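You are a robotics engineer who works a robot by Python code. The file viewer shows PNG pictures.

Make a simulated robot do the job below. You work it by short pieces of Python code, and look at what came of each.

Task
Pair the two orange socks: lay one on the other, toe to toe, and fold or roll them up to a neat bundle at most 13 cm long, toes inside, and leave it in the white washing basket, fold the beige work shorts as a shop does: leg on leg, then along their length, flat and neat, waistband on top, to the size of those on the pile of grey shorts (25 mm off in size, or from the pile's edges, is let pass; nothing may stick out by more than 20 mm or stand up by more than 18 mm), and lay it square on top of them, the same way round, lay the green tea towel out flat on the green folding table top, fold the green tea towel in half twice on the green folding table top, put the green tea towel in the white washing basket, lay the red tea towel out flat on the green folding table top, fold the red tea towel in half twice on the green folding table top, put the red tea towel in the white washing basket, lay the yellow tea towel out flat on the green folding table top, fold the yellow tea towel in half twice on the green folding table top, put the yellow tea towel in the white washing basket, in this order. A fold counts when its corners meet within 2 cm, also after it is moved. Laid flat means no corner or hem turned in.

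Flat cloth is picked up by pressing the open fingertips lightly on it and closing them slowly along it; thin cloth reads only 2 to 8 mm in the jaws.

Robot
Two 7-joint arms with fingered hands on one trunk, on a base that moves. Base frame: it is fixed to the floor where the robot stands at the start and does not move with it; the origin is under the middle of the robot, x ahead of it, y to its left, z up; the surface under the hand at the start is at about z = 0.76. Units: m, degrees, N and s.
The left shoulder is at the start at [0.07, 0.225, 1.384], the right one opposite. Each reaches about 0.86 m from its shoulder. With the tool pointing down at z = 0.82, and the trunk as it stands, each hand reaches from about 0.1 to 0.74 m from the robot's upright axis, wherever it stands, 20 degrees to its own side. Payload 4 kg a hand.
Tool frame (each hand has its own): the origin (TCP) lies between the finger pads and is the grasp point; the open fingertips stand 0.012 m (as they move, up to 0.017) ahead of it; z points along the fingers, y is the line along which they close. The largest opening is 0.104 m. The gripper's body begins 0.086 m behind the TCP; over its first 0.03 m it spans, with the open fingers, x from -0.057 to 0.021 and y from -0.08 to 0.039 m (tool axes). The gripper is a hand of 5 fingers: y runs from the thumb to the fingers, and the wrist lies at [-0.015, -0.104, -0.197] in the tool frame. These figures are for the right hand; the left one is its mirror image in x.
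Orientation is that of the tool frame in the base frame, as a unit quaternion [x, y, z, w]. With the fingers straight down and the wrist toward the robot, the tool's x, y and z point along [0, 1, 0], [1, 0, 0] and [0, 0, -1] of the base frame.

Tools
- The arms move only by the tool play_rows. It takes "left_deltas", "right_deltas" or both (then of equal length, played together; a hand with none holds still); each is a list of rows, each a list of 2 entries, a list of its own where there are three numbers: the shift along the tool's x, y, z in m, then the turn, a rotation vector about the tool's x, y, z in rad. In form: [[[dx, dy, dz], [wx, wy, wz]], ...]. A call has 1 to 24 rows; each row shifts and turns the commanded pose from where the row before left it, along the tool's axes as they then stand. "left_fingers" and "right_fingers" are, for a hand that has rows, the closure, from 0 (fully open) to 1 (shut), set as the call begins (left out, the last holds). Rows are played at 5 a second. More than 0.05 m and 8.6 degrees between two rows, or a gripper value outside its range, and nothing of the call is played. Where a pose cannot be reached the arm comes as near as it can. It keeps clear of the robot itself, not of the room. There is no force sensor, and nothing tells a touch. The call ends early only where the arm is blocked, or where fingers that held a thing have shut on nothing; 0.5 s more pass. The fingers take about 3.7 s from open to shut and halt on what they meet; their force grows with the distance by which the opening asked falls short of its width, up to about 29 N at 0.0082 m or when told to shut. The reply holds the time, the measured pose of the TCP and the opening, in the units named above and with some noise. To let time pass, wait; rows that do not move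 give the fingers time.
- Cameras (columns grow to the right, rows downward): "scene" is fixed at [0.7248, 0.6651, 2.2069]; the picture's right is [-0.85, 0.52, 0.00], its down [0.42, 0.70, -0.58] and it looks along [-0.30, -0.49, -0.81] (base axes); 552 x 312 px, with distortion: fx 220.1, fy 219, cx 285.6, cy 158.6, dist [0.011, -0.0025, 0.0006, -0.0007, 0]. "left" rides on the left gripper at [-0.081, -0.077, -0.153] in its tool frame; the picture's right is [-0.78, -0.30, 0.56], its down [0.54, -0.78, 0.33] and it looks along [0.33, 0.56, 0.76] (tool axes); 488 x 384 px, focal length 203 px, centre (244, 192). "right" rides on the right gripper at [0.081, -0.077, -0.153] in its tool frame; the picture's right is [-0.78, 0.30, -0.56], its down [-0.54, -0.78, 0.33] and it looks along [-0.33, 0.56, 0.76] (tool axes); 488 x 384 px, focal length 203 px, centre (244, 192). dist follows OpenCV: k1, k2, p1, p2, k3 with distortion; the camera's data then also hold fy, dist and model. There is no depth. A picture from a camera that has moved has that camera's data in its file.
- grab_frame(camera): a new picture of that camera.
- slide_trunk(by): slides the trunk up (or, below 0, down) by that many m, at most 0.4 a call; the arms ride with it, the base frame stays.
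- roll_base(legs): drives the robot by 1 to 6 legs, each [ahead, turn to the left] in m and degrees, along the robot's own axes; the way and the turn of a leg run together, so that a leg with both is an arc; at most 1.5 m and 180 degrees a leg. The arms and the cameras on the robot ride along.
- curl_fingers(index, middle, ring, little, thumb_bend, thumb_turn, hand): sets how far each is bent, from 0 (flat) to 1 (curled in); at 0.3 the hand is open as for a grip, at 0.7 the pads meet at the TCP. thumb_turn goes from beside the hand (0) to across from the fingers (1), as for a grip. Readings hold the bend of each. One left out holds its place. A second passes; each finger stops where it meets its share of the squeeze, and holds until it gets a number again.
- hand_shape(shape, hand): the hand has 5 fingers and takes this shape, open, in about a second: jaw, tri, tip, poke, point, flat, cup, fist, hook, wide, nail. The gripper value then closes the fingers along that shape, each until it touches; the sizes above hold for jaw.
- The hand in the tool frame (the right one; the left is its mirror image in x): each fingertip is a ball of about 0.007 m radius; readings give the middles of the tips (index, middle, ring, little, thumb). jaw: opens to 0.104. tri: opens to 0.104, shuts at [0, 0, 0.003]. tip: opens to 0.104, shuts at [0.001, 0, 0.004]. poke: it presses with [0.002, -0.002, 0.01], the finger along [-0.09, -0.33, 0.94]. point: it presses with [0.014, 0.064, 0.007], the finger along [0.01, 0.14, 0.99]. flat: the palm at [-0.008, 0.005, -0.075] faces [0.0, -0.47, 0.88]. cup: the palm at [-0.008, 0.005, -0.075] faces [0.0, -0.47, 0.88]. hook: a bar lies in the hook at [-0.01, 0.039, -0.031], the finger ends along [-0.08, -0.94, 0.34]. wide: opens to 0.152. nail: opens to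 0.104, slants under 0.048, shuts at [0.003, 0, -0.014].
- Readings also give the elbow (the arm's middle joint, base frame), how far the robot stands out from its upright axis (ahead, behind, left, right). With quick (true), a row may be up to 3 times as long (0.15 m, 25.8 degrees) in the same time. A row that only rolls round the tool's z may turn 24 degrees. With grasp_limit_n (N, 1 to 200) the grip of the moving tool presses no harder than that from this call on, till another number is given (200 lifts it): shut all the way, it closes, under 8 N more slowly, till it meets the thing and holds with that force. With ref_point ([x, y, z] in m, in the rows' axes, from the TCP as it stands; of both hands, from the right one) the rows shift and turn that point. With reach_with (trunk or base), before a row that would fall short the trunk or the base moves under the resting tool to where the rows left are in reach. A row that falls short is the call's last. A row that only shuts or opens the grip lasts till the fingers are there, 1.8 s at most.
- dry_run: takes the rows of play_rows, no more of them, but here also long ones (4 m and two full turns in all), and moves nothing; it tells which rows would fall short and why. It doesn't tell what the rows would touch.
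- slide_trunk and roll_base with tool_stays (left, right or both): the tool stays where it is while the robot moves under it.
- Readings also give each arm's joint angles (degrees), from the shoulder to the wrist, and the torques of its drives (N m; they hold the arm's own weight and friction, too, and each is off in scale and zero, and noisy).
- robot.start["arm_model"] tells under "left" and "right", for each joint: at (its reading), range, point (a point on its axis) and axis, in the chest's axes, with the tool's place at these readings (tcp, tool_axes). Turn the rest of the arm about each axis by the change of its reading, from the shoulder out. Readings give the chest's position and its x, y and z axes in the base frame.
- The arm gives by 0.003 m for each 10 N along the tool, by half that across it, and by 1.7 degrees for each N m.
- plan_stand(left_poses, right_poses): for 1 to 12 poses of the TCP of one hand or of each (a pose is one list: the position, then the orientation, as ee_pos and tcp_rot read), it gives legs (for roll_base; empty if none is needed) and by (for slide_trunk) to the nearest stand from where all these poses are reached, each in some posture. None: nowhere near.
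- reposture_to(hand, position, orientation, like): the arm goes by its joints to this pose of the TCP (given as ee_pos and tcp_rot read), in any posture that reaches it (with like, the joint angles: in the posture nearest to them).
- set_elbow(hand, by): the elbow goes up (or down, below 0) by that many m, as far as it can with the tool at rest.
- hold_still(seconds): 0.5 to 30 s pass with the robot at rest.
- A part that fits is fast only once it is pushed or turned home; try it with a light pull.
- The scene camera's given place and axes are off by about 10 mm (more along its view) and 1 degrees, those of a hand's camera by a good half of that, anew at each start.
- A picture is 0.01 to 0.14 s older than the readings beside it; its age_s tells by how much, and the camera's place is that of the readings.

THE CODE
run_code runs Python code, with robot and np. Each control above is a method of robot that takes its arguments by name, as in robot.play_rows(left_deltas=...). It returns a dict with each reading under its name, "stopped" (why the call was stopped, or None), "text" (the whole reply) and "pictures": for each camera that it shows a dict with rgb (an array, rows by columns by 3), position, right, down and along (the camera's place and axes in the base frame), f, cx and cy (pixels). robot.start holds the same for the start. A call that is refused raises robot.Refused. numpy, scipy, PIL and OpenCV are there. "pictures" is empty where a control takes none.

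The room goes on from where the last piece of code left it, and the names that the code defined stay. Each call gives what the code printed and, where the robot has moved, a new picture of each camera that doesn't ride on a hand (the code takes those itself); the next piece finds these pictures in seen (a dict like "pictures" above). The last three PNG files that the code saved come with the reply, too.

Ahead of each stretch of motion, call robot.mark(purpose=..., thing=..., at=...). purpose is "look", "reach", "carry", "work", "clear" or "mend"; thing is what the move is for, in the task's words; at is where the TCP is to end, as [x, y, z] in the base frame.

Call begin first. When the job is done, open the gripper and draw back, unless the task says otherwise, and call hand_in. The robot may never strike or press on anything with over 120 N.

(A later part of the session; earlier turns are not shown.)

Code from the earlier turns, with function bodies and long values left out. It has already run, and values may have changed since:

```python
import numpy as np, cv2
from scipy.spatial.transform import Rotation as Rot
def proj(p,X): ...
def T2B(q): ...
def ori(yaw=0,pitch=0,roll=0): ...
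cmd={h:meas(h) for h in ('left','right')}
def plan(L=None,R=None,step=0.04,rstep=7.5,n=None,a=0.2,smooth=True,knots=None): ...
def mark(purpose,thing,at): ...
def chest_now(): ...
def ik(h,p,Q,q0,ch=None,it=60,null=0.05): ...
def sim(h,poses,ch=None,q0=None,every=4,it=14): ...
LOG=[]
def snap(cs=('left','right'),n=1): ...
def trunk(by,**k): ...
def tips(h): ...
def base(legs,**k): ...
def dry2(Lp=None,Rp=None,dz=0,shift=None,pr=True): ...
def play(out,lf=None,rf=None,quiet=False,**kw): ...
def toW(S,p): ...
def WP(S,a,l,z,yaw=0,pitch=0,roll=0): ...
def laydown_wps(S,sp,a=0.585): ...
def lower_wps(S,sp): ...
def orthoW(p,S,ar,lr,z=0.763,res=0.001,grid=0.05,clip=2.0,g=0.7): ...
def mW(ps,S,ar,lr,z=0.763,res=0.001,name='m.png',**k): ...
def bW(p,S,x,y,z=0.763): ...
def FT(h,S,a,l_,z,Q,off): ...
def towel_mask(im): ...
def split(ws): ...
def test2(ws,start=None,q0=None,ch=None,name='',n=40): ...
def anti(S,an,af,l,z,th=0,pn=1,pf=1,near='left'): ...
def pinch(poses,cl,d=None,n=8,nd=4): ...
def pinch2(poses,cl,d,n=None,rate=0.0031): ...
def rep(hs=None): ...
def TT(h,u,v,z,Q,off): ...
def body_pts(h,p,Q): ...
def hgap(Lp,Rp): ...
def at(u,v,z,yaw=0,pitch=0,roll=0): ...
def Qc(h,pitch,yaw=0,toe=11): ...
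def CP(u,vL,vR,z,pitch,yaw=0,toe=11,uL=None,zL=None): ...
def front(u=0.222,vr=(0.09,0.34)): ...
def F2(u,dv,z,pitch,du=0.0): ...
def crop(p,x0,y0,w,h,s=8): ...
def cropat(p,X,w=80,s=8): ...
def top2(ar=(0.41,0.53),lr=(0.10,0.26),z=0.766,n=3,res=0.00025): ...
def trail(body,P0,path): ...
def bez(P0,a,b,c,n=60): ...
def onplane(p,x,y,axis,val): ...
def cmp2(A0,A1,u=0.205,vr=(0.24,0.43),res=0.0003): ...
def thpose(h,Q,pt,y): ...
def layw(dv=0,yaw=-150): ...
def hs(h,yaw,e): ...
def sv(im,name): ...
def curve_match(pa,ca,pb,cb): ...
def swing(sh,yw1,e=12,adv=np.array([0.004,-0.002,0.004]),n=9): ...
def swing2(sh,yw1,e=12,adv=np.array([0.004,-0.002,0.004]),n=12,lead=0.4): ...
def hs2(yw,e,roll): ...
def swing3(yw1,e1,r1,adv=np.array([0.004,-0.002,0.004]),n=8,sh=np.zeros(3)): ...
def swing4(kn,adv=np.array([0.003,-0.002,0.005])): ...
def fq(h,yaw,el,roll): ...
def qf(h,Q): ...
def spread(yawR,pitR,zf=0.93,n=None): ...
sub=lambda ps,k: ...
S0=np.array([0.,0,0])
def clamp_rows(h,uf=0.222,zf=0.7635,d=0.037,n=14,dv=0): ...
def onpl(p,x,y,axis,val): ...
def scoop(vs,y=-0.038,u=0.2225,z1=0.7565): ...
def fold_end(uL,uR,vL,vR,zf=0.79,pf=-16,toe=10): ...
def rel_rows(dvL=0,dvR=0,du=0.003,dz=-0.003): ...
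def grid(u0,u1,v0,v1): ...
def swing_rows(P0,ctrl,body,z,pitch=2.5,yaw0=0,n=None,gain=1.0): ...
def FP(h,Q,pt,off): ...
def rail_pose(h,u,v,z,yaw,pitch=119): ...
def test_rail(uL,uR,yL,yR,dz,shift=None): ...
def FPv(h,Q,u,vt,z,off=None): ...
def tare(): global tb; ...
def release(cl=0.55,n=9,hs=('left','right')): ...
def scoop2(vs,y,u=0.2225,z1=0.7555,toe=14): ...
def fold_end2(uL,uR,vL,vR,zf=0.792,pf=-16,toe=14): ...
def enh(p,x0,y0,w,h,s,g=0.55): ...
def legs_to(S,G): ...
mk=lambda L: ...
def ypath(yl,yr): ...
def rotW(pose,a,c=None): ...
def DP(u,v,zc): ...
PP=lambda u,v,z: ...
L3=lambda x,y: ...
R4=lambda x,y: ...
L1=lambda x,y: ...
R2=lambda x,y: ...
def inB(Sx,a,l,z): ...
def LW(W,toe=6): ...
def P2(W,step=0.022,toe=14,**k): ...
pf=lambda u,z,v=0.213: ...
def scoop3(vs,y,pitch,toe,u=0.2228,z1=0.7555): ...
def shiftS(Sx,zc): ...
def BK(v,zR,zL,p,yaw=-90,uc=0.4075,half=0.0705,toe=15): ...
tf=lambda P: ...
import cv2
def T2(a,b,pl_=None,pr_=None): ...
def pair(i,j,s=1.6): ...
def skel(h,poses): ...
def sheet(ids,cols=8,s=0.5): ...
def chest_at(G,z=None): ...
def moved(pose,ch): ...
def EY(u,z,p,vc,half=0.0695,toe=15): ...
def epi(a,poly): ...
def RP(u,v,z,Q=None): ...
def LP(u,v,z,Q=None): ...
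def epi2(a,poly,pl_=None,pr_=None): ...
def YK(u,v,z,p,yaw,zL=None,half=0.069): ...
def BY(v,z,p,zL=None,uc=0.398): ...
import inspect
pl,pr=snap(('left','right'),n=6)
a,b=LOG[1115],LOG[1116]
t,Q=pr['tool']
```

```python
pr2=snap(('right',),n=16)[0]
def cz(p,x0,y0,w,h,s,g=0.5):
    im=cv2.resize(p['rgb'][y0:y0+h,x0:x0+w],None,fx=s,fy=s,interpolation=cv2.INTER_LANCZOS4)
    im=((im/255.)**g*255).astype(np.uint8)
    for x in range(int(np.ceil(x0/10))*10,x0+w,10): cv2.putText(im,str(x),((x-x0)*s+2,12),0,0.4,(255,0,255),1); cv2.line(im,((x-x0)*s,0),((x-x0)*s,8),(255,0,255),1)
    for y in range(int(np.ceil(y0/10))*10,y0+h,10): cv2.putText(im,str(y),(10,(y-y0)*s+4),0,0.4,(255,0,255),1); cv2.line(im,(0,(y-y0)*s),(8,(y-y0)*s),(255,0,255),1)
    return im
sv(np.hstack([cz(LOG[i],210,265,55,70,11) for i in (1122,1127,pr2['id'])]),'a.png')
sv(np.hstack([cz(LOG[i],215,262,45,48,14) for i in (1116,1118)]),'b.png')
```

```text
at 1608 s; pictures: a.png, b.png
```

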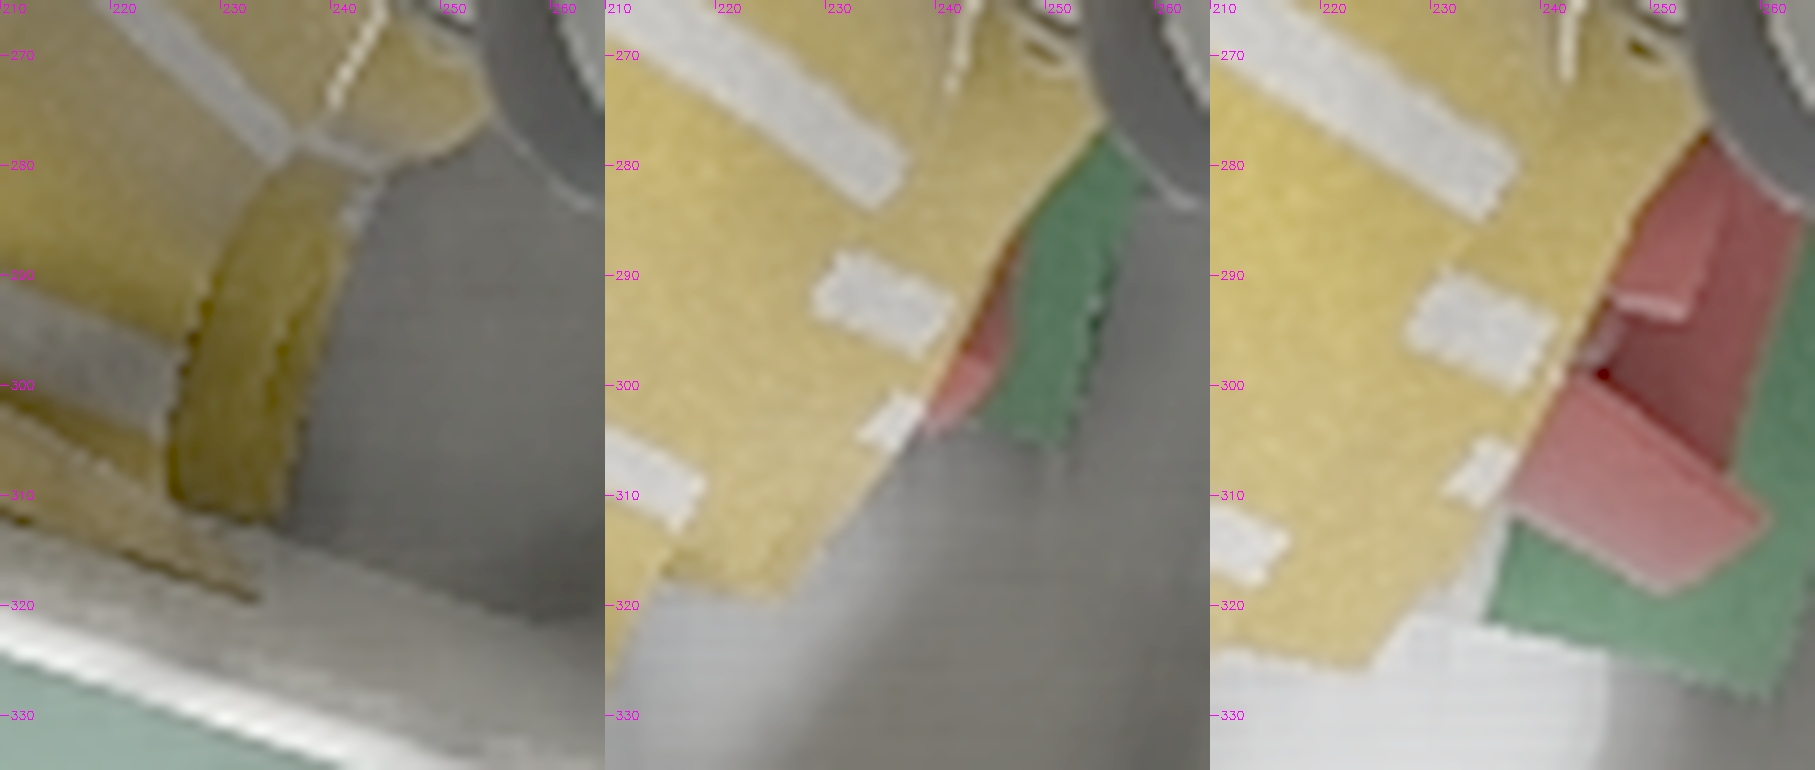

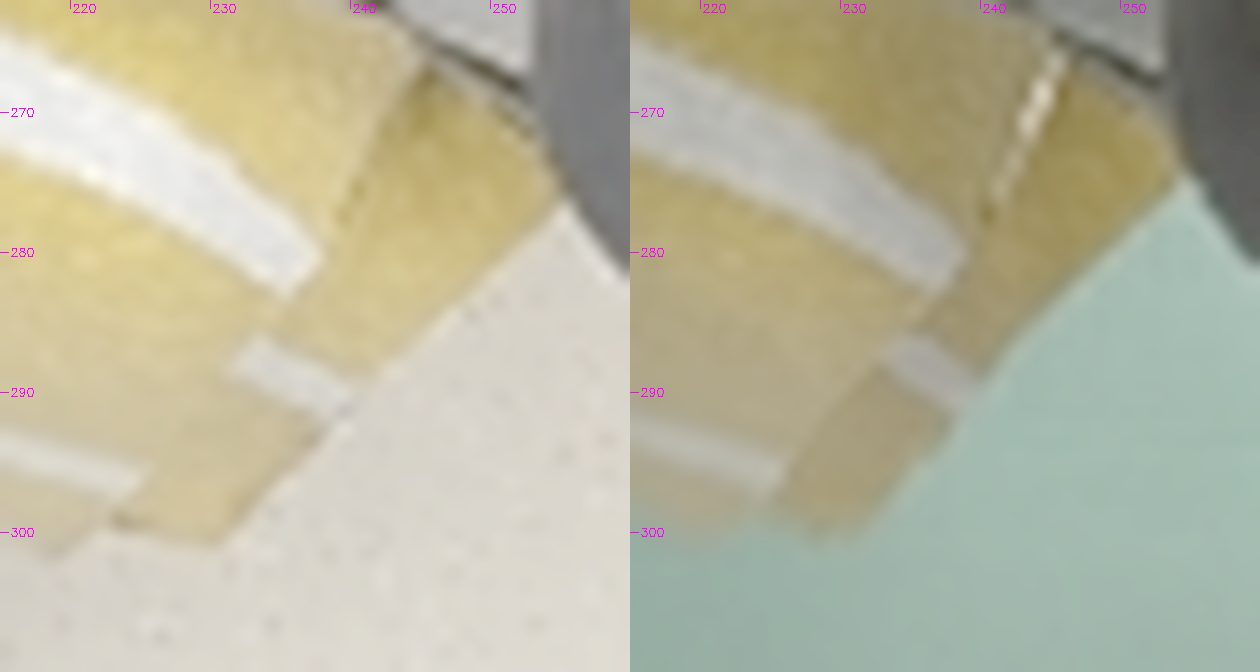

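```python
W=[BY(-0.508,0.868,-18,0.874,uc=0.416),BY(-0.465,0.92,-6,uc=0.412),BY(-0.42,0.965,4,uc=0.405),BY(-0.35,0.975,10,uc=0.398)]
o=plan([w[0] for w in W],[w[1] for w in W],step=0.016,rstep=4)
print(len(o['left']))
if dry2(o['left'],o['right']):
    mark('mend','yellow tea towel',W[-1][1][0])
    play(o)
    pl,pr=snap(('left','right'),n=3)
    sv(pair(pr['id'],pl['id'],1.8),'a.png')
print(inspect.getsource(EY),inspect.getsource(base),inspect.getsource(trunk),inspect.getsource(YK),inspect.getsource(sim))
```

```text
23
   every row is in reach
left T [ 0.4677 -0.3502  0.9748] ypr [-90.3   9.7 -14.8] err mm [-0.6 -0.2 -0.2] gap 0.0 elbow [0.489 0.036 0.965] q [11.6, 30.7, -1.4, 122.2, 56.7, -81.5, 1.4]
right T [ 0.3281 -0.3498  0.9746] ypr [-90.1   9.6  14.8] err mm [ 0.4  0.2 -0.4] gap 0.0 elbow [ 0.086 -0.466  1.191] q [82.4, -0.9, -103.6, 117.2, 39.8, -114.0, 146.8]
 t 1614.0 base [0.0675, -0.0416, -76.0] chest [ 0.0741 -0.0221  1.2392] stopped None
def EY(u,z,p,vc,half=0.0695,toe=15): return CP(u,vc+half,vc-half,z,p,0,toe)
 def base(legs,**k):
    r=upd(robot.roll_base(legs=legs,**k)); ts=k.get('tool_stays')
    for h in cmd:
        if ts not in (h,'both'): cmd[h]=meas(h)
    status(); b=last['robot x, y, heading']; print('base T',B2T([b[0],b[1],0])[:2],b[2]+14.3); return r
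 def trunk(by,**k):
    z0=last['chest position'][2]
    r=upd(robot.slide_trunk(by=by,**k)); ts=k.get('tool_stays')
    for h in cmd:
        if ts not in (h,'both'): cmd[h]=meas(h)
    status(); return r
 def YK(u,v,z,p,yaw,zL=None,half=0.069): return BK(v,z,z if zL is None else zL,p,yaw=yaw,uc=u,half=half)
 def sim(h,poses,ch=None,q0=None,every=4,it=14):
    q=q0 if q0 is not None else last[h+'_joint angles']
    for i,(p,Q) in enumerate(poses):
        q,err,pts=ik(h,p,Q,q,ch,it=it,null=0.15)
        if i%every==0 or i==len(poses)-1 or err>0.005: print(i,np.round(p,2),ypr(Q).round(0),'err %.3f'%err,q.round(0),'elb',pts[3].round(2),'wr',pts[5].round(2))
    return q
at 1614 s; pictures: scene, a.png
```

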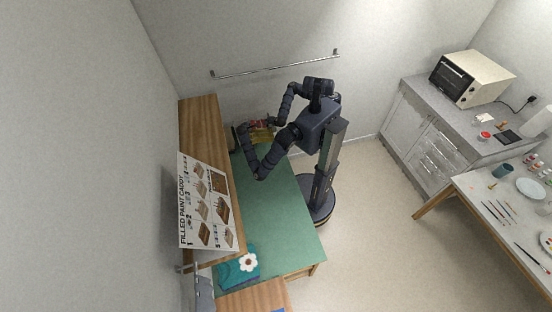

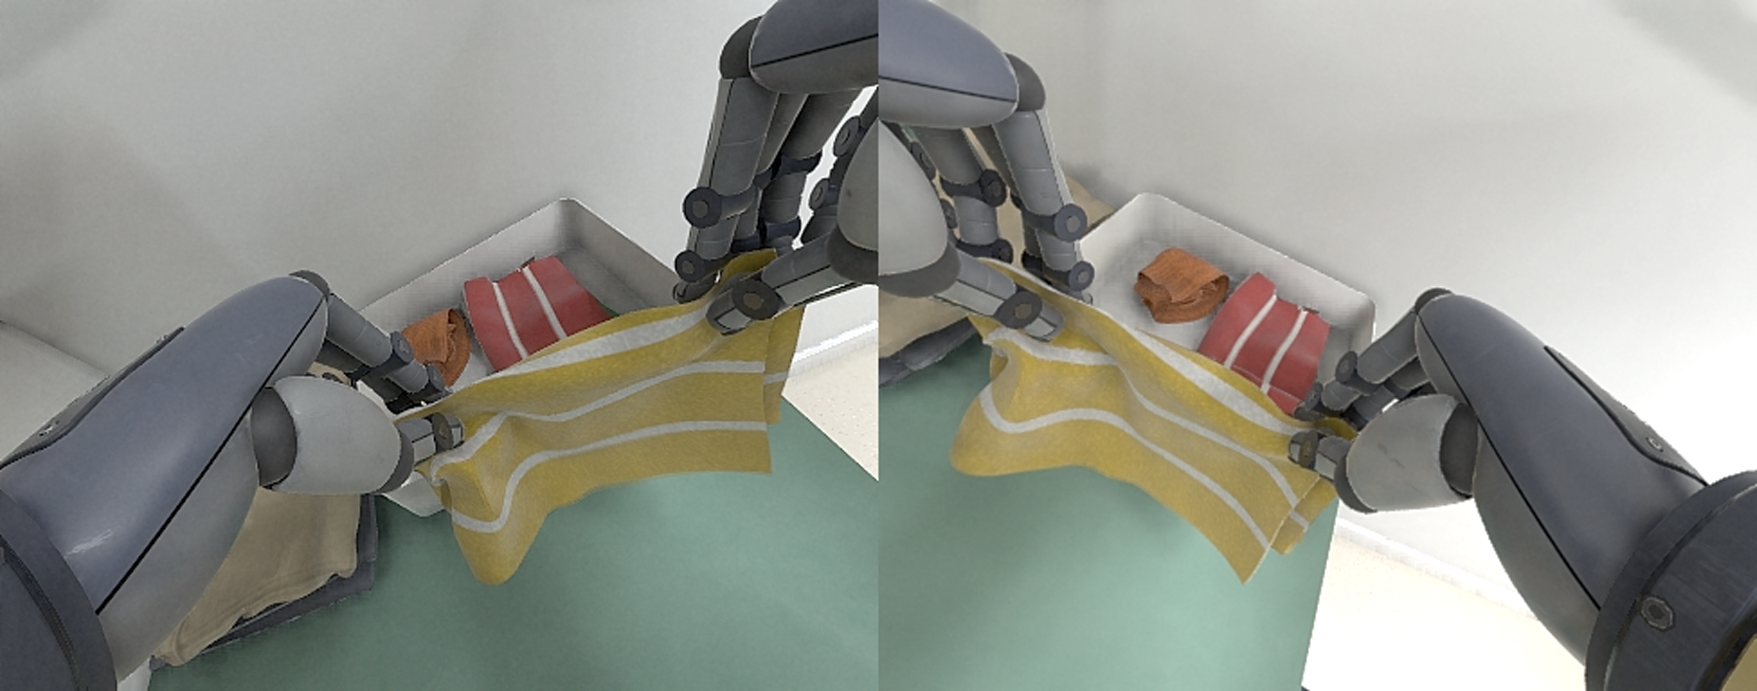

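```python
pl,pr=snap(('left','right'),n=4)
sv(pair(pr['id'],pl['id'],1.8),'a.png')
sv(np.hstack([crop(pl,385,135,80,140,7),crop(pr,185,205,90,140,7)]),'b.png')
for h in ('left','right'):
    print(h,[ (j['range']) for j in robot.start['arm_model'][h]['joints']] if 'joints' in robot.start['arm_model'][h] else robot.start['arm_model'][h])
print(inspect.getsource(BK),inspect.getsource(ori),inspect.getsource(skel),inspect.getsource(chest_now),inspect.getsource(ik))
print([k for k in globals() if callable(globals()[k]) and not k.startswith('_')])
```

```text
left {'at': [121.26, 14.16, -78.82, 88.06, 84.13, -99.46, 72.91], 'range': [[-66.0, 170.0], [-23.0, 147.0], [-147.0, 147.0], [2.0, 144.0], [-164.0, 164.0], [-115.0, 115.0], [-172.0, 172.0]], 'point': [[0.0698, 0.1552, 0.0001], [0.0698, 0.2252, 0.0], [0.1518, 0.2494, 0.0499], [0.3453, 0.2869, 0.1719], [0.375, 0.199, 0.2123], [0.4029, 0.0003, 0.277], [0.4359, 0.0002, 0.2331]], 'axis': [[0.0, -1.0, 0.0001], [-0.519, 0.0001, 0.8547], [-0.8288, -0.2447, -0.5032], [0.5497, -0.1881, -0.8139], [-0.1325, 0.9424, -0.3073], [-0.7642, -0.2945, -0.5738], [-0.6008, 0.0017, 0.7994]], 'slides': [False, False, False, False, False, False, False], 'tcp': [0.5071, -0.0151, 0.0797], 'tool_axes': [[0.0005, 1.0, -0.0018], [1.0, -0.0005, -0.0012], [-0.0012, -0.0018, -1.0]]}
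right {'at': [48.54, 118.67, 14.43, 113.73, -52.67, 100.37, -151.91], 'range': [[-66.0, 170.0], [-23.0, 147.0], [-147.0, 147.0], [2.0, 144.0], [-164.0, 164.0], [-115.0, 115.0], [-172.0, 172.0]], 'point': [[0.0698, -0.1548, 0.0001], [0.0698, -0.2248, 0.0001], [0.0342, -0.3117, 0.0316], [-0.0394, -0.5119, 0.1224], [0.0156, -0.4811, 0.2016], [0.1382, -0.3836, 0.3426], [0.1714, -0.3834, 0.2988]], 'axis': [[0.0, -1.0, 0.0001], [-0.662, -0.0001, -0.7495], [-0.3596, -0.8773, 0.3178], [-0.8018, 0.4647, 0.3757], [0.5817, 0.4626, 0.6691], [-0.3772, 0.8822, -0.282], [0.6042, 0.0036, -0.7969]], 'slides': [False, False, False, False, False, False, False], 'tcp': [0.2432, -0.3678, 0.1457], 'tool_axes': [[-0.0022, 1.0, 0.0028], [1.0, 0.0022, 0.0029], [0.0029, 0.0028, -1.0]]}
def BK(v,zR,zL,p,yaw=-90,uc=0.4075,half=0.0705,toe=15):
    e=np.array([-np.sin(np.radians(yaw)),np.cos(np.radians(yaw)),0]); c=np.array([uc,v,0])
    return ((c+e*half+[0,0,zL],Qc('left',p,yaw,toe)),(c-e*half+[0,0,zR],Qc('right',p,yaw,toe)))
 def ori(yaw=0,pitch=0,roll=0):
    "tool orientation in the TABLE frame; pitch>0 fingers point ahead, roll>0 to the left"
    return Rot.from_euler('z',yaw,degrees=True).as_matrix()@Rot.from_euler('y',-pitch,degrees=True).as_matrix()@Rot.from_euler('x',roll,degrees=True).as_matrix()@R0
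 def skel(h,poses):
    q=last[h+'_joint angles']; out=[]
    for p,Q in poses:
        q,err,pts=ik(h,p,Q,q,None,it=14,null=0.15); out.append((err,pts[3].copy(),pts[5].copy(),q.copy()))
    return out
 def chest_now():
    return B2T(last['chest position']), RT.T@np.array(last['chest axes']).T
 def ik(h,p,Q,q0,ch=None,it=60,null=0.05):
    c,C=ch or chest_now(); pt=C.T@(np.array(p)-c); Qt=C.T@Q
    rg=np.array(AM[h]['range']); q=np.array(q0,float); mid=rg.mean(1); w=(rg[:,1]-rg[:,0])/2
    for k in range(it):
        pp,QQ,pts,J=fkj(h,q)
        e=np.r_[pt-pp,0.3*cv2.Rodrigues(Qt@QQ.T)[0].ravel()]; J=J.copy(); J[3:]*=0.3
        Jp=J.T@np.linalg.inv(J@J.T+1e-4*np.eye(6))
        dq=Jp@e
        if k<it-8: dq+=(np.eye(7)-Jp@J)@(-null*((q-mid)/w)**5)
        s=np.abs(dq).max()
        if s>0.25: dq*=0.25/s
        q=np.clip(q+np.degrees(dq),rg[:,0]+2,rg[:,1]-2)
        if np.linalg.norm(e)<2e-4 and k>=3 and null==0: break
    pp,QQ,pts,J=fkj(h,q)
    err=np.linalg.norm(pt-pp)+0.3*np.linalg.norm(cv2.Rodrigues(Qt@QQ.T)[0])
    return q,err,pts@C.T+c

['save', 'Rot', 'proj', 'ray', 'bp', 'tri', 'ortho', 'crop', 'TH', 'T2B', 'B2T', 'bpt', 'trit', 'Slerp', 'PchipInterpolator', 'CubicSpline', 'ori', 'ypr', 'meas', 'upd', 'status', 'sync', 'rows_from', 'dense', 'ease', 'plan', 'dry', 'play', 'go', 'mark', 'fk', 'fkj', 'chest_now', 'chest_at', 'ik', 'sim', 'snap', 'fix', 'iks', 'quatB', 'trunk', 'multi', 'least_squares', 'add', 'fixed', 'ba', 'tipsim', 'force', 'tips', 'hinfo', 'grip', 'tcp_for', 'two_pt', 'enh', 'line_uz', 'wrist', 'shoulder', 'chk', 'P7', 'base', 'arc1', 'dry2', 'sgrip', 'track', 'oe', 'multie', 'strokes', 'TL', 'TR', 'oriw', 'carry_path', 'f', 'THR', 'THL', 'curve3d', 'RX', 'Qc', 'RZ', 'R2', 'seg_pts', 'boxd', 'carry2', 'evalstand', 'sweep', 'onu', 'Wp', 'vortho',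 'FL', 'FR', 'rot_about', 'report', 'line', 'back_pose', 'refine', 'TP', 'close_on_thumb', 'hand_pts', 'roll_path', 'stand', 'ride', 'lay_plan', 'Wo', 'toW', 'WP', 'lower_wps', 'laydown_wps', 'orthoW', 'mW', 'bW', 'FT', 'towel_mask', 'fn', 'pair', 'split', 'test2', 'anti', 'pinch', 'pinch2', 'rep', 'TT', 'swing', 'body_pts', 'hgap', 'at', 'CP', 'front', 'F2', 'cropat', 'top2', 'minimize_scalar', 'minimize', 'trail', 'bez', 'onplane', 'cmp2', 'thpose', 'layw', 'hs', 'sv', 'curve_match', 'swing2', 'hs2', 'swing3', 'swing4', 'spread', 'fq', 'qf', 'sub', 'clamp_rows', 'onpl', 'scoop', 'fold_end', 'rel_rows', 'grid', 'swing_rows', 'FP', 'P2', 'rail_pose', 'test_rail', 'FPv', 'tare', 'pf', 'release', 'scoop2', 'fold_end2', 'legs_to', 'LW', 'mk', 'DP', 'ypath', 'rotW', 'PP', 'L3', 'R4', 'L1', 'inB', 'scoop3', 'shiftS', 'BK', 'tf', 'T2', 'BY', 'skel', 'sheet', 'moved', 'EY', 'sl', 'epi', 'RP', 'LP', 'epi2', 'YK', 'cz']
at 1615 s; pictures: a.png, b.png
```

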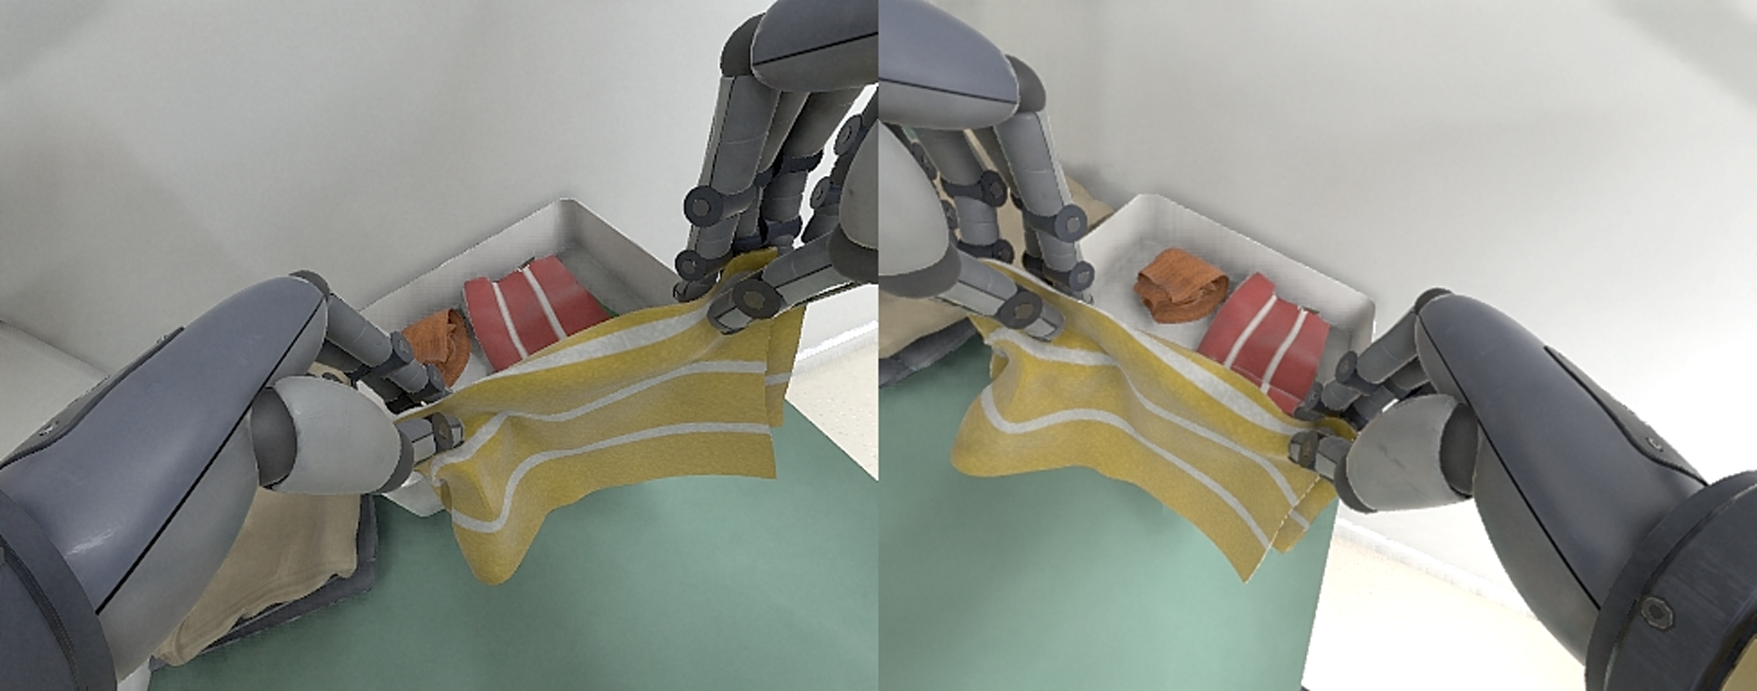

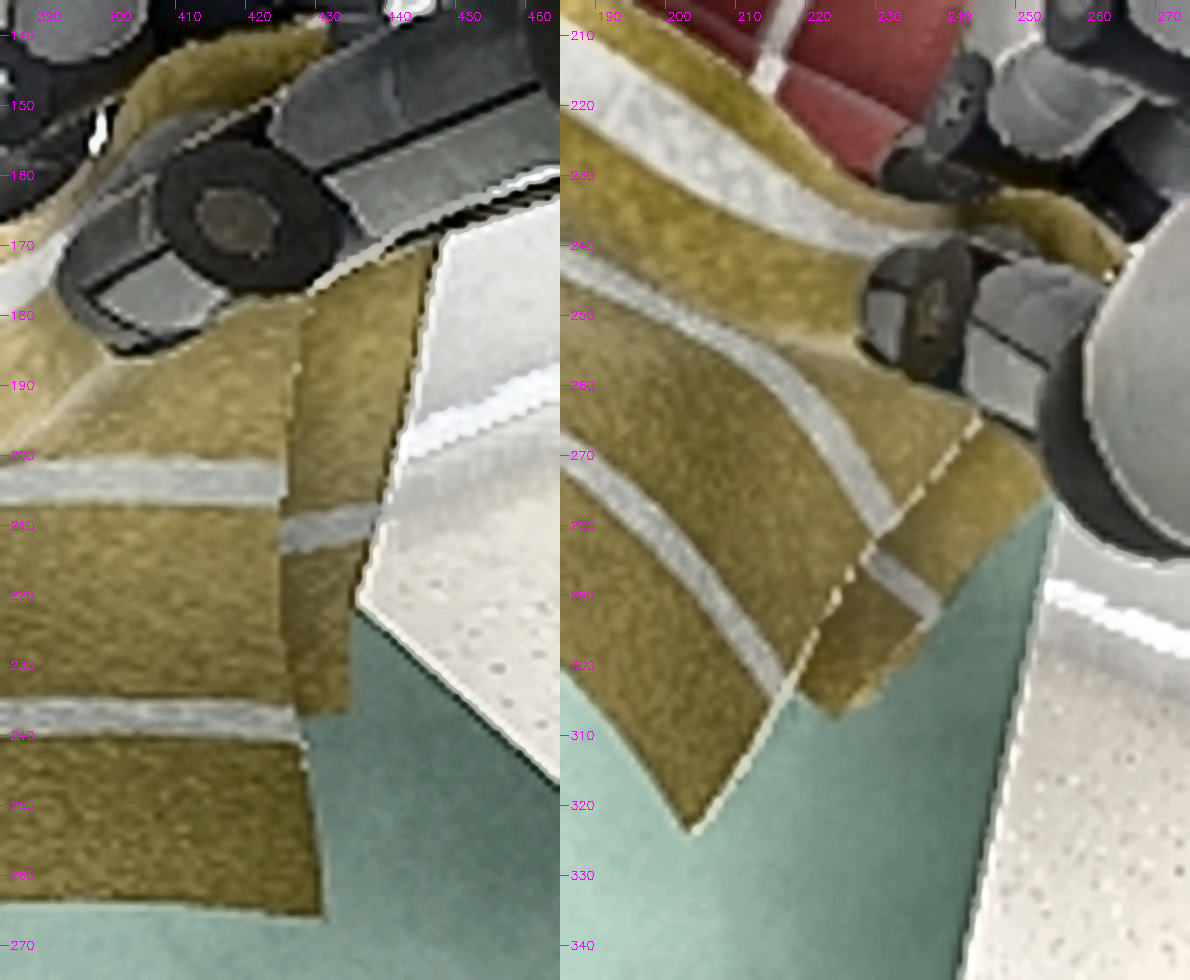

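```python
mark('mend','yellow tea towel',[0.204,0.213,0.975])
base([[-0.34,62]])
pl,pr=snap(('left','right'),n=3)
sv(pair(pr['id'],pl['id'],1.8),'a.png')
```

```text
left T [0.2734 0.3337 0.9755] ypr [-28.1  10.1 -15. ] err mm [0. 0. 0.] gap 0.0 elbow [-0.057  0.536  0.964] q [11.3, 30.5, -1.2, 122.4, 56.5, -81.2, 1.7]
right T [0.2066 0.2114 0.9752] ypr [-28.1   9.9  14.8] err mm [0. 0. 0.] gap 0.0 elbow [ 0.194 -0.058  1.192] q [82.5, -0.8, -103.7, 117.4, 39.5, -113.9, 146.6]
 t 1618.6 base [-0.1601, 0.1919, -14.0] chest [-0.2029  0.1439  1.2392] stopped None
base T [-0.2025  0.1464] 0.3000000000000007
at 1619 s; pictures: scene, a.png
```

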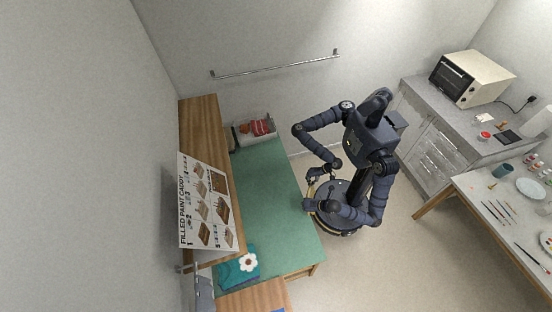

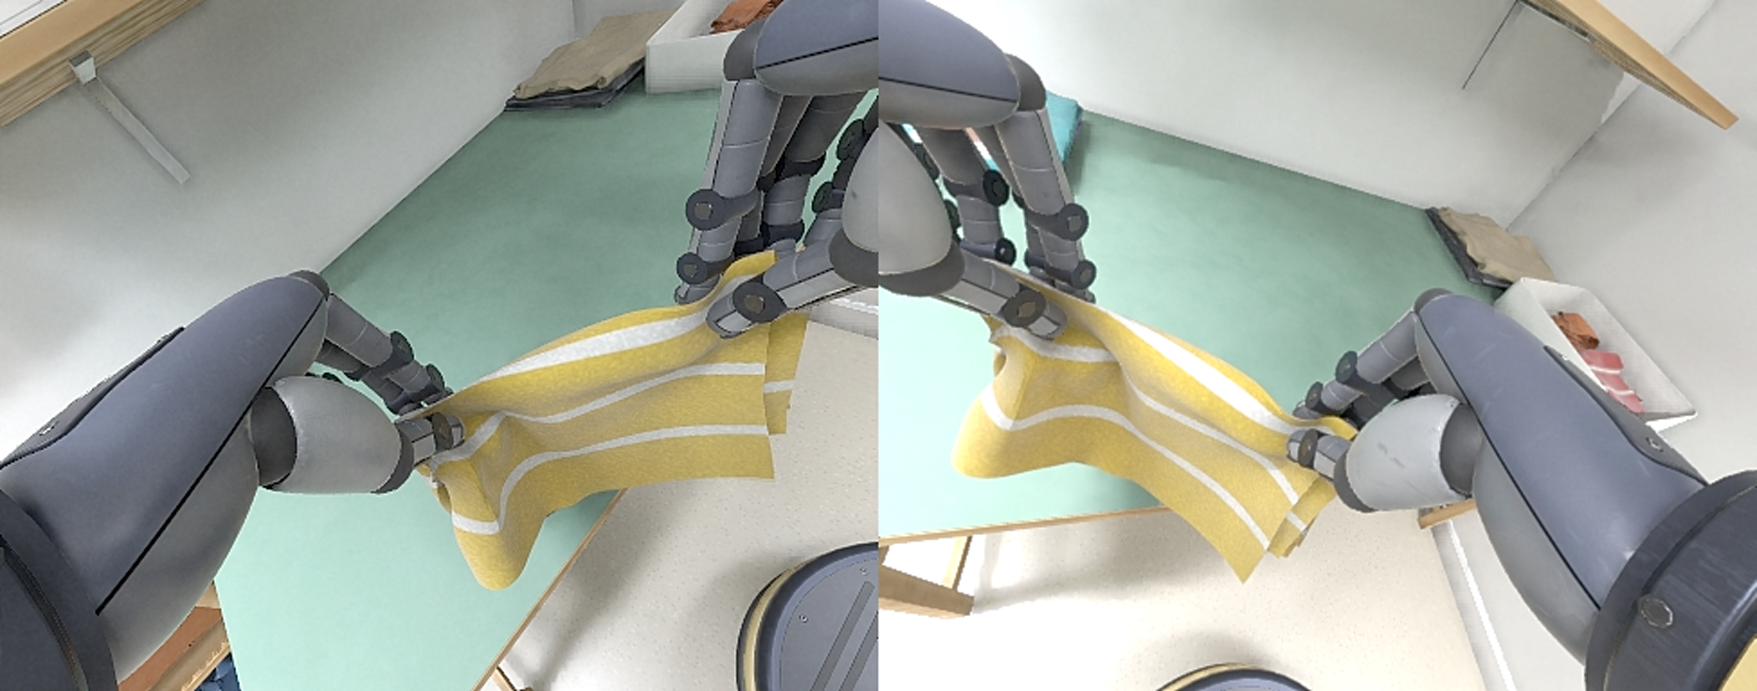

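```python
pl,pr=snap(('left','right'),n=12)
sv(np.hstack([cz(pl,405,165,55,110,9,0.8),cz(pr,190,250,75,80,12,0.8)[:990] if False else cv2.copyMakeBorder(cz(pr,190,250,75,80,12,0.8),0,30,0,0,cv2.BORDER_CONSTANT)]),'a.png')
```

```text
at 1620 s; pictures: a.png
```

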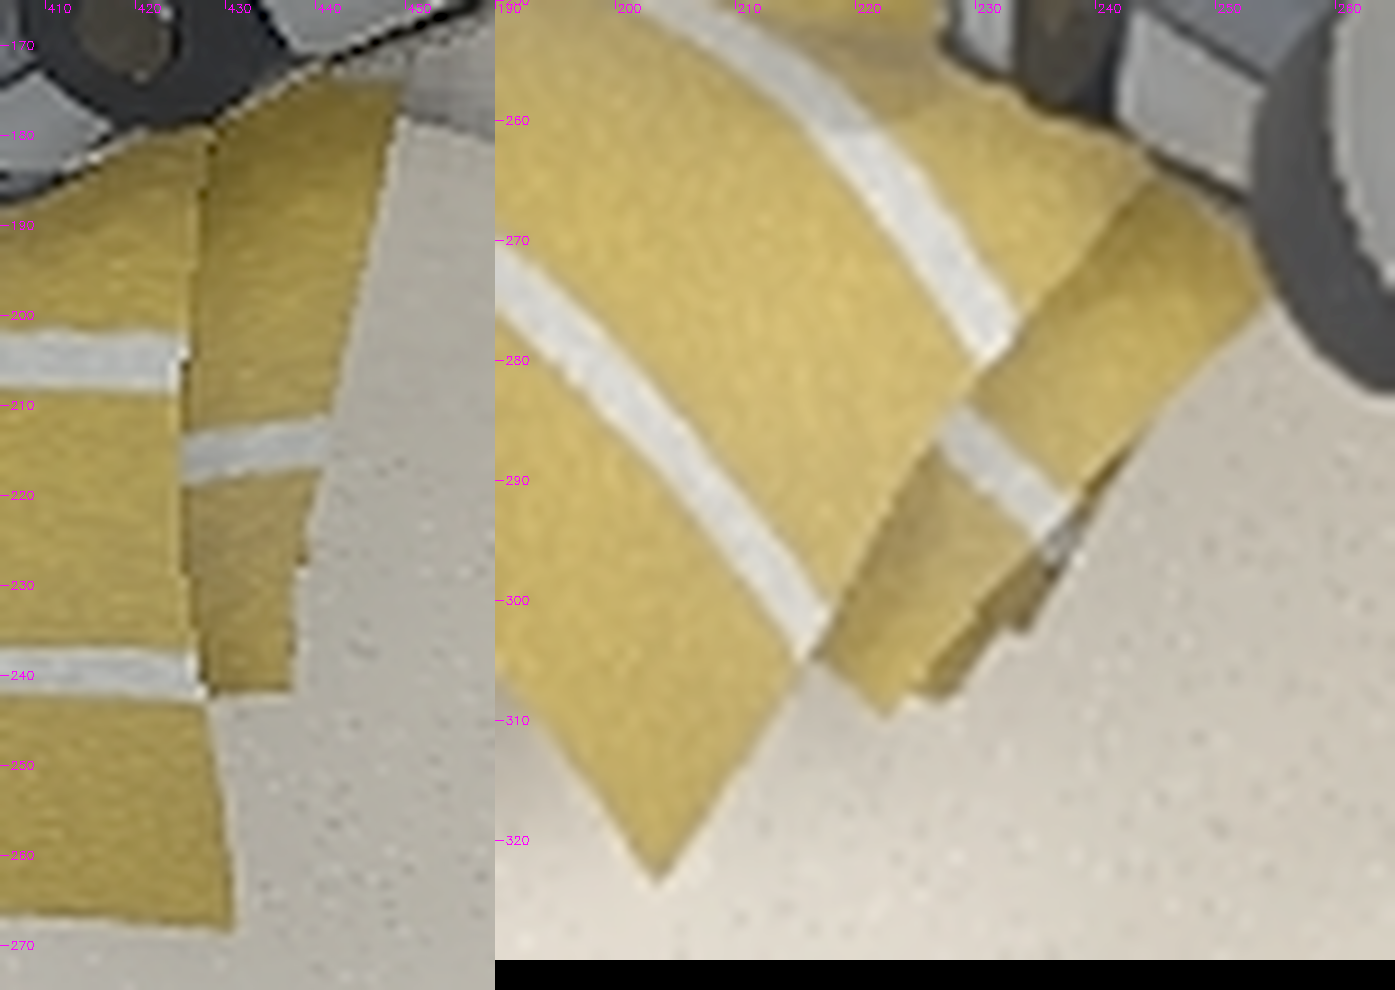

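```python
t,Q=pr['tool']; Rz=Rot.from_euler('z',28.1,degrees=True).as_matrix()
for nm,l,r in [('L4s2',(425.3,205.3),(232.3,279)),('L4s1',(427,240),(217,303)),('L4tip',(431,268.5),(203.5,323.5)),('L3s',(441,213.8),(236.7,293.3)),('L3tip',(437.3,241.7),(222.5,309.5)),('L2tip?',(437.3,241.7),(227.5,308.3)),('L1tip',(439,227.8),(234.3,302.5))]:
    X,e=T2(l,r,pl,pr); print(nm,X,e,'rel(ahead,left,z)',(Rz@(X-t)).round(3),'dist',np.linalg.norm(X-t).round(3))
for nm,r in [('L2',(227.5,308.3)),('L1',(234.3,302.5))]:
    for z in (0.87,0.86,0.85,0.84,0.83):
        X=onpl(pr,*r,2,z); print(nm,z,(Rz@(X-t)).round(3),np.round(proj(pl,T2B(X)),1))
```

```text
L4s2 [0.1845 0.2074 0.9242] [0.0012 0.0012] rel(ahead,left,z) [-0.018 -0.014 -0.051] dist 0.056
L4s1 [0.1719 0.2099 0.8733] [0.0013 0.0013] rel(ahead,left,z) [-0.03  -0.018 -0.102] dist 0.108
L4tip [0.1571 0.217  0.8317] [0.0011 0.0011] rel(ahead,left,z) [-0.046 -0.018 -0.143] dist 0.152
L3s [0.1732 0.1978 0.9067] [0.0011 0.0011] rel(ahead,left,z) [-0.023 -0.028 -0.068] dist 0.077
L3tip [0.1649 0.2008 0.8629] [0.0009 0.0009] rel(ahead,left,z) [-0.032 -0.029 -0.112] dist 0.12
L2tip? [0.166  0.1863 0.8388] [0.0008 0.0008] rel(ahead,left,z) [-0.024 -0.041 -0.136] dist 0.145
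L1tip [0.1698 0.184  0.8619] [0.0007 0.0007] rel(ahead,left,z) [-0.02  -0.041 -0.113] dist 0.122
L2 0.87 [-0.031 -0.032 -0.105] [443.3 237.9]
L2 0.86 [-0.029 -0.035 -0.115] [440.9 238.7]
L2 0.85 [-0.026 -0.038 -0.125] [438.6 239.5]
L2 0.84 [-0.024 -0.041 -0.135] [436.5 240.3]
L2 0.83 [-0.021 -0.044 -0.145] [434.6 241. ]
L1 0.87 [-0.023 -0.039 -0.105] [442.  228.2]
L1 0.86 [-0.02  -0.042 -0.115] [439.6 229.1]
L1 0.85 [-0.017 -0.045 -0.125] [437.4 229.9]
L1 0.84 [-0.014 -0.048 -0.135] [435.3 230.7]
L1 0.83 [-0.011 -0.051 -0.145] [433.4 231.4]
at 1620 s; pictures: none, as the robot has not moved
```

```python
print(np.linalg.norm(cmd['left'][0]-cmd['right'][0]))
hf=0.0697
W=[YK(0.222,0.225,0.945,8,-14,half=hf),YK(0.212,0.185,0.895,4,-2,half=hf),YK(0.232,0.175,0.845,-6,0,half=hf),YK(0.265,0.175,0.808,-18,0,half=hf),YK(0.293,0.175,0.79,-26,0,half=hf)]
o=plan([w[0] for w in W],[w[1] for w in W],step=0.017,rstep=4)
print(len(o['left']))
sim('right',o['right']); sim('left',o['left'])
dry2(o['left'],o['right'])
d=[np.linalg.norm(a[0]-b[0]) for a,b in zip(o['left'],o['right'])]; print(min(d),max(d))
```

```text
0.13932013494107734
25
0 [0.21 0.21 0.97] [-28.  10.  15.] err 0.000 [  83.   -1. -105.  118.   40. -113.  147.] elb [ 0.19 -0.06  1.2 ] wr [0.06 0.22 1.14]
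4 [0.21 0.18 0.96] [-21.   9.  15.] err 0.000 [  82.    7. -107.  125.   34. -108.  142.] elb [ 0.19 -0.1   1.19] wr [0.06 0.17 1.13]
8 [0.21 0.14 0.93] [-10.   7.  15.] err 0.000 [  71.   24. -103.  131.   18.  -96.  123.] elb [ 0.16 -0.2   1.14] wr [0.07 0.1  1.1 ]
12 [0.21 0.11 0.88] [-1.  1. 15.] err 0.000 [ 57.  37. -94. 127.  15. -78. 103.] elb [ 0.1  -0.26  1.09] wr [0.1  0.05 1.06]
16 [0.24 0.11 0.83] [  0. -10.  15.] err 0.000 [ 52.  36. -85. 112.  29. -68.  89.] elb [ 0.09 -0.26  1.07] wr [0.17 0.04 1.03]
20 [0.28 0.11 0.8 ] [  0. -21.  15.] err 0.000 [ 52.  30. -80.  96.  46. -65.  75.] elb [ 0.1  -0.23  1.06] wr [0.25 0.04 1.01]
24 [0.29 0.11 0.79] [  0. -26.  15.] err 0.000 [ 52.  27. -78.  87.  53. -66.  68.] elb [ 0.11 -0.21  1.06] wr [0.28 0.04 1.  ]
0 [0.27 0.33 0.98] [-28.  10. -15.] err 0.000 [ 11.  33.  -3. 123.  57. -79.   4.] elb [-0.06  0.55  0.97] wr [0.18 0.45 1.14]
4 [0.26 0.31 0.96] [-21.   9. -15.] err 0.000 [  9.  38. -11. 129.  48. -73.  19.] elb [-0.07  0.57  0.98] wr [0.16 0.42 1.13]
8 [0.23 0.28 0.93] [-10.   7. -15.] err 0.000 [  5.  35. -22. 135.  27. -75.  38.] elb [-0.09  0.55  0.97] wr [0.12 0.36 1.1 ]
12 [0.22 0.25 0.88] [ -1.   1. -15.] err 0.000 [  4.  29. -31. 131.  13. -78.  48.] elb [-0.09  0.52  0.95] wr [0.11 0.32 1.06]
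16 [0.24 0.24 0.83] [ -0. -10. -15.] err 0.000 [ 13.  28. -36. 116.  22. -80.  50.] elb [-0.05  0.51  0.95] wr [0.17 0.31 1.03]
20 [0.28 0.24 0.8 ] [ -0. -21. -15.] err 0.000 [ 25.  27. -41.  99.  35. -80.  49.] elb [0.01 0.5  0.97] wr [0.25 0.31 1.01]
24 [0.29 0.24 0.79] [  0. -26. -15.] err 0.000 [ 33.  27. -48.  90.  42. -78.  49.] elb [0.04 0.51 0.99] wr [0.28 0.31 1.  ]
   every row is in reach
0.13917653785201023 0.13952445793800822
at 1620 s; pictures: scene
```

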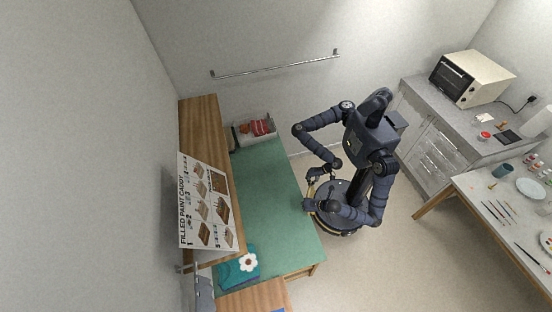

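```python
W=[YK(0.218,0.225,0.948,8,-14,half=hf),YK(0.203,0.185,0.895,4,-2,half=hf),YK(0.226,0.175,0.843,-7,0,half=hf),YK(0.263,0.175,0.807,-20,0,half=hf),YK(0.293,0.175,0.79,-30,0,half=hf)]
o=plan([w[0] for w in W],[w[1] for w in W],step=0.0185,rstep=4)
print(len(o['left']))
if dry2(o['left'],o['right']):
    mark('mend','yellow tea towel',W[-1][1][0])
    play(o)
    pl,pr=snap(('left','right'),n=4)
    sv(pair(pr['id'],pl['id'],1.8),'a.png')
    mW([pl,pr],S0,(0.16,0.36),(0.03,0.32),0.767,0.00035,'m.png')
    print(tips('left').round(3)); print(tips('right').round(3))
```

```text
27
   every row is in reach
left T [0.2936 0.2444 0.7897] ypr [  0.2 -29.8 -15.1] err mm [ 0.6 -0.3 -0.3] gap 0.0 elbow [0.014 0.431 0.95 ] q [23.7, 12.4, -25.3, 87.0, 28.6, -91.0, 34.1]
right T [0.293  0.105  0.7899] ypr [  0.  -29.9  15.2] err mm [ 0.  -0.3 -0.1] gap 0.0 elbow [ 0.175 -0.186  1.181] q [81.2, 21.5, -120.9, 83.9, 80.5, -41.1, 77.4]
 t 1626.4 base [-0.1601, 0.1919, -14.0] chest [-0.2022  0.1435  1.2395] stopped None
[[0.3   0.237 0.781]
 [0.293 0.253 0.781]
 [0.286 0.27  0.788]
 [0.295 0.289 0.789]
 [0.287 0.24  0.79 ]]
[[0.296 0.113 0.785]
 [0.291 0.093 0.783]
 [0.29  0.078 0.783]
 [0.295 0.061 0.79 ]
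 [0.282 0.109 0.793]]
at 1626 s; pictures: scene, a.png, m.png
```

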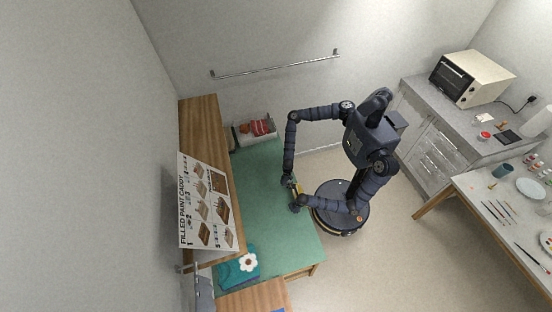

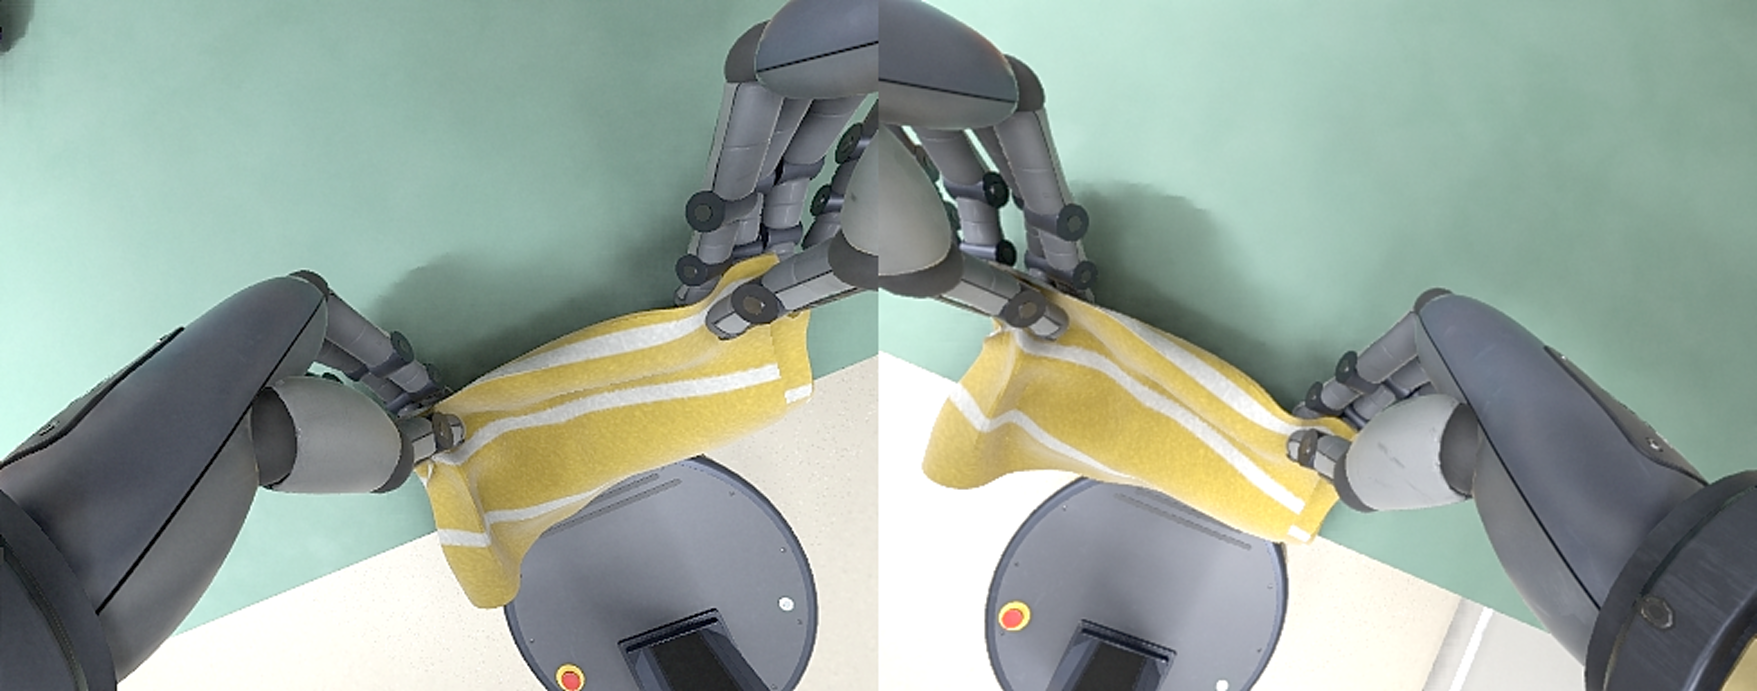

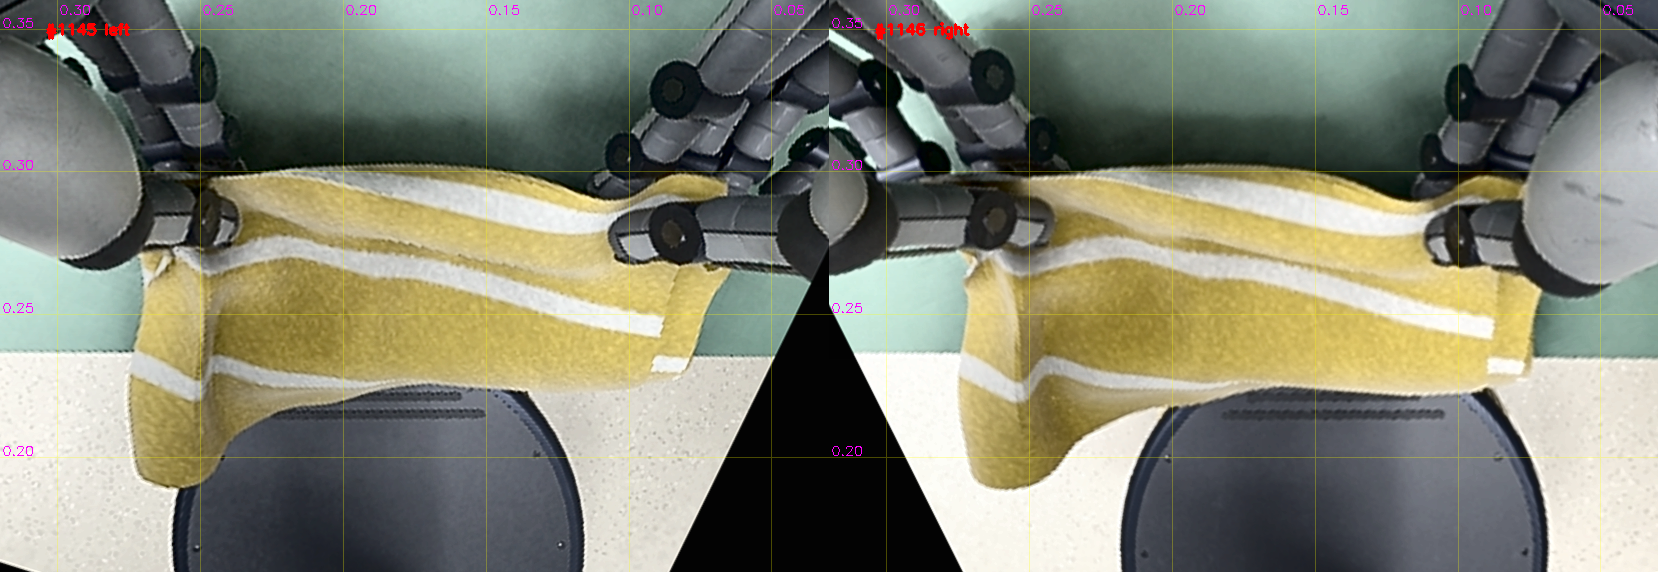

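```python
w=YK(0.304,0.175,0.788,-32,0,half=hf)
o=plan([w[0]],[w[1]],n=3)
if dry2(o['left'],o['right']):
    play(o,quiet=True)
    W=[YK(0.307,0.175,0.792,-31,0,half=hf),YK(0.311,0.175,0.799,-29,0,half=hf),YK(0.314,0.175,0.806,-27,0,half=hf)]
    o=plan([w[0] for w in W],[w[1] for w in W],n=7)
    mark('clear','yellow tea towel',[0.29,0.085,0.86])
    play(o,lf=0.6,rf=0.6,quiet=True)
    W=[YK(0.31,0.175,0.83,-18,0,half=0.075),YK(0.29,0.175,0.86,-4,0,half=0.09)]
    o=plan([w[0] for w in W],[w[1] for w in W],step=0.015,rstep=5)
    play(o)
    pl,pr=snap(('left','right'),n=4)
    sv(pair(pr['id'],pl['id'],1.8),'a.png')
    mW([pl,pr],S0,(0.16,0.36),(0.03,0.32),0.767,0.00035,'m.png')
```

```text
every row is in reach
left T [0.2907 0.2648 0.8597] ypr [  0.2  -4.2 -15. ] err mm [ 0.7 -0.2 -0.3] gap 0.042 elbow [-0.047  0.482  0.941] q [12.8, 21.6, -24.5, 114.1, 19.9, -79.9, 38.3]
right T [0.2911 0.084  0.8593] ypr [ 0.2 -4.  15.1] err mm [ 1.1 -1.  -0.7] gap 0.0424 elbow [ 0.152 -0.247  1.207] q [85.6, 33.2, -120.4, 111.6, 31.1, -51.5, 113.1]
 t 1631.0 base [-0.1601, 0.1919, -14.0] chest [-0.202   0.1434  1.2386] stopped None
at 1631 s; pictures: scene, a.png, m.png
```

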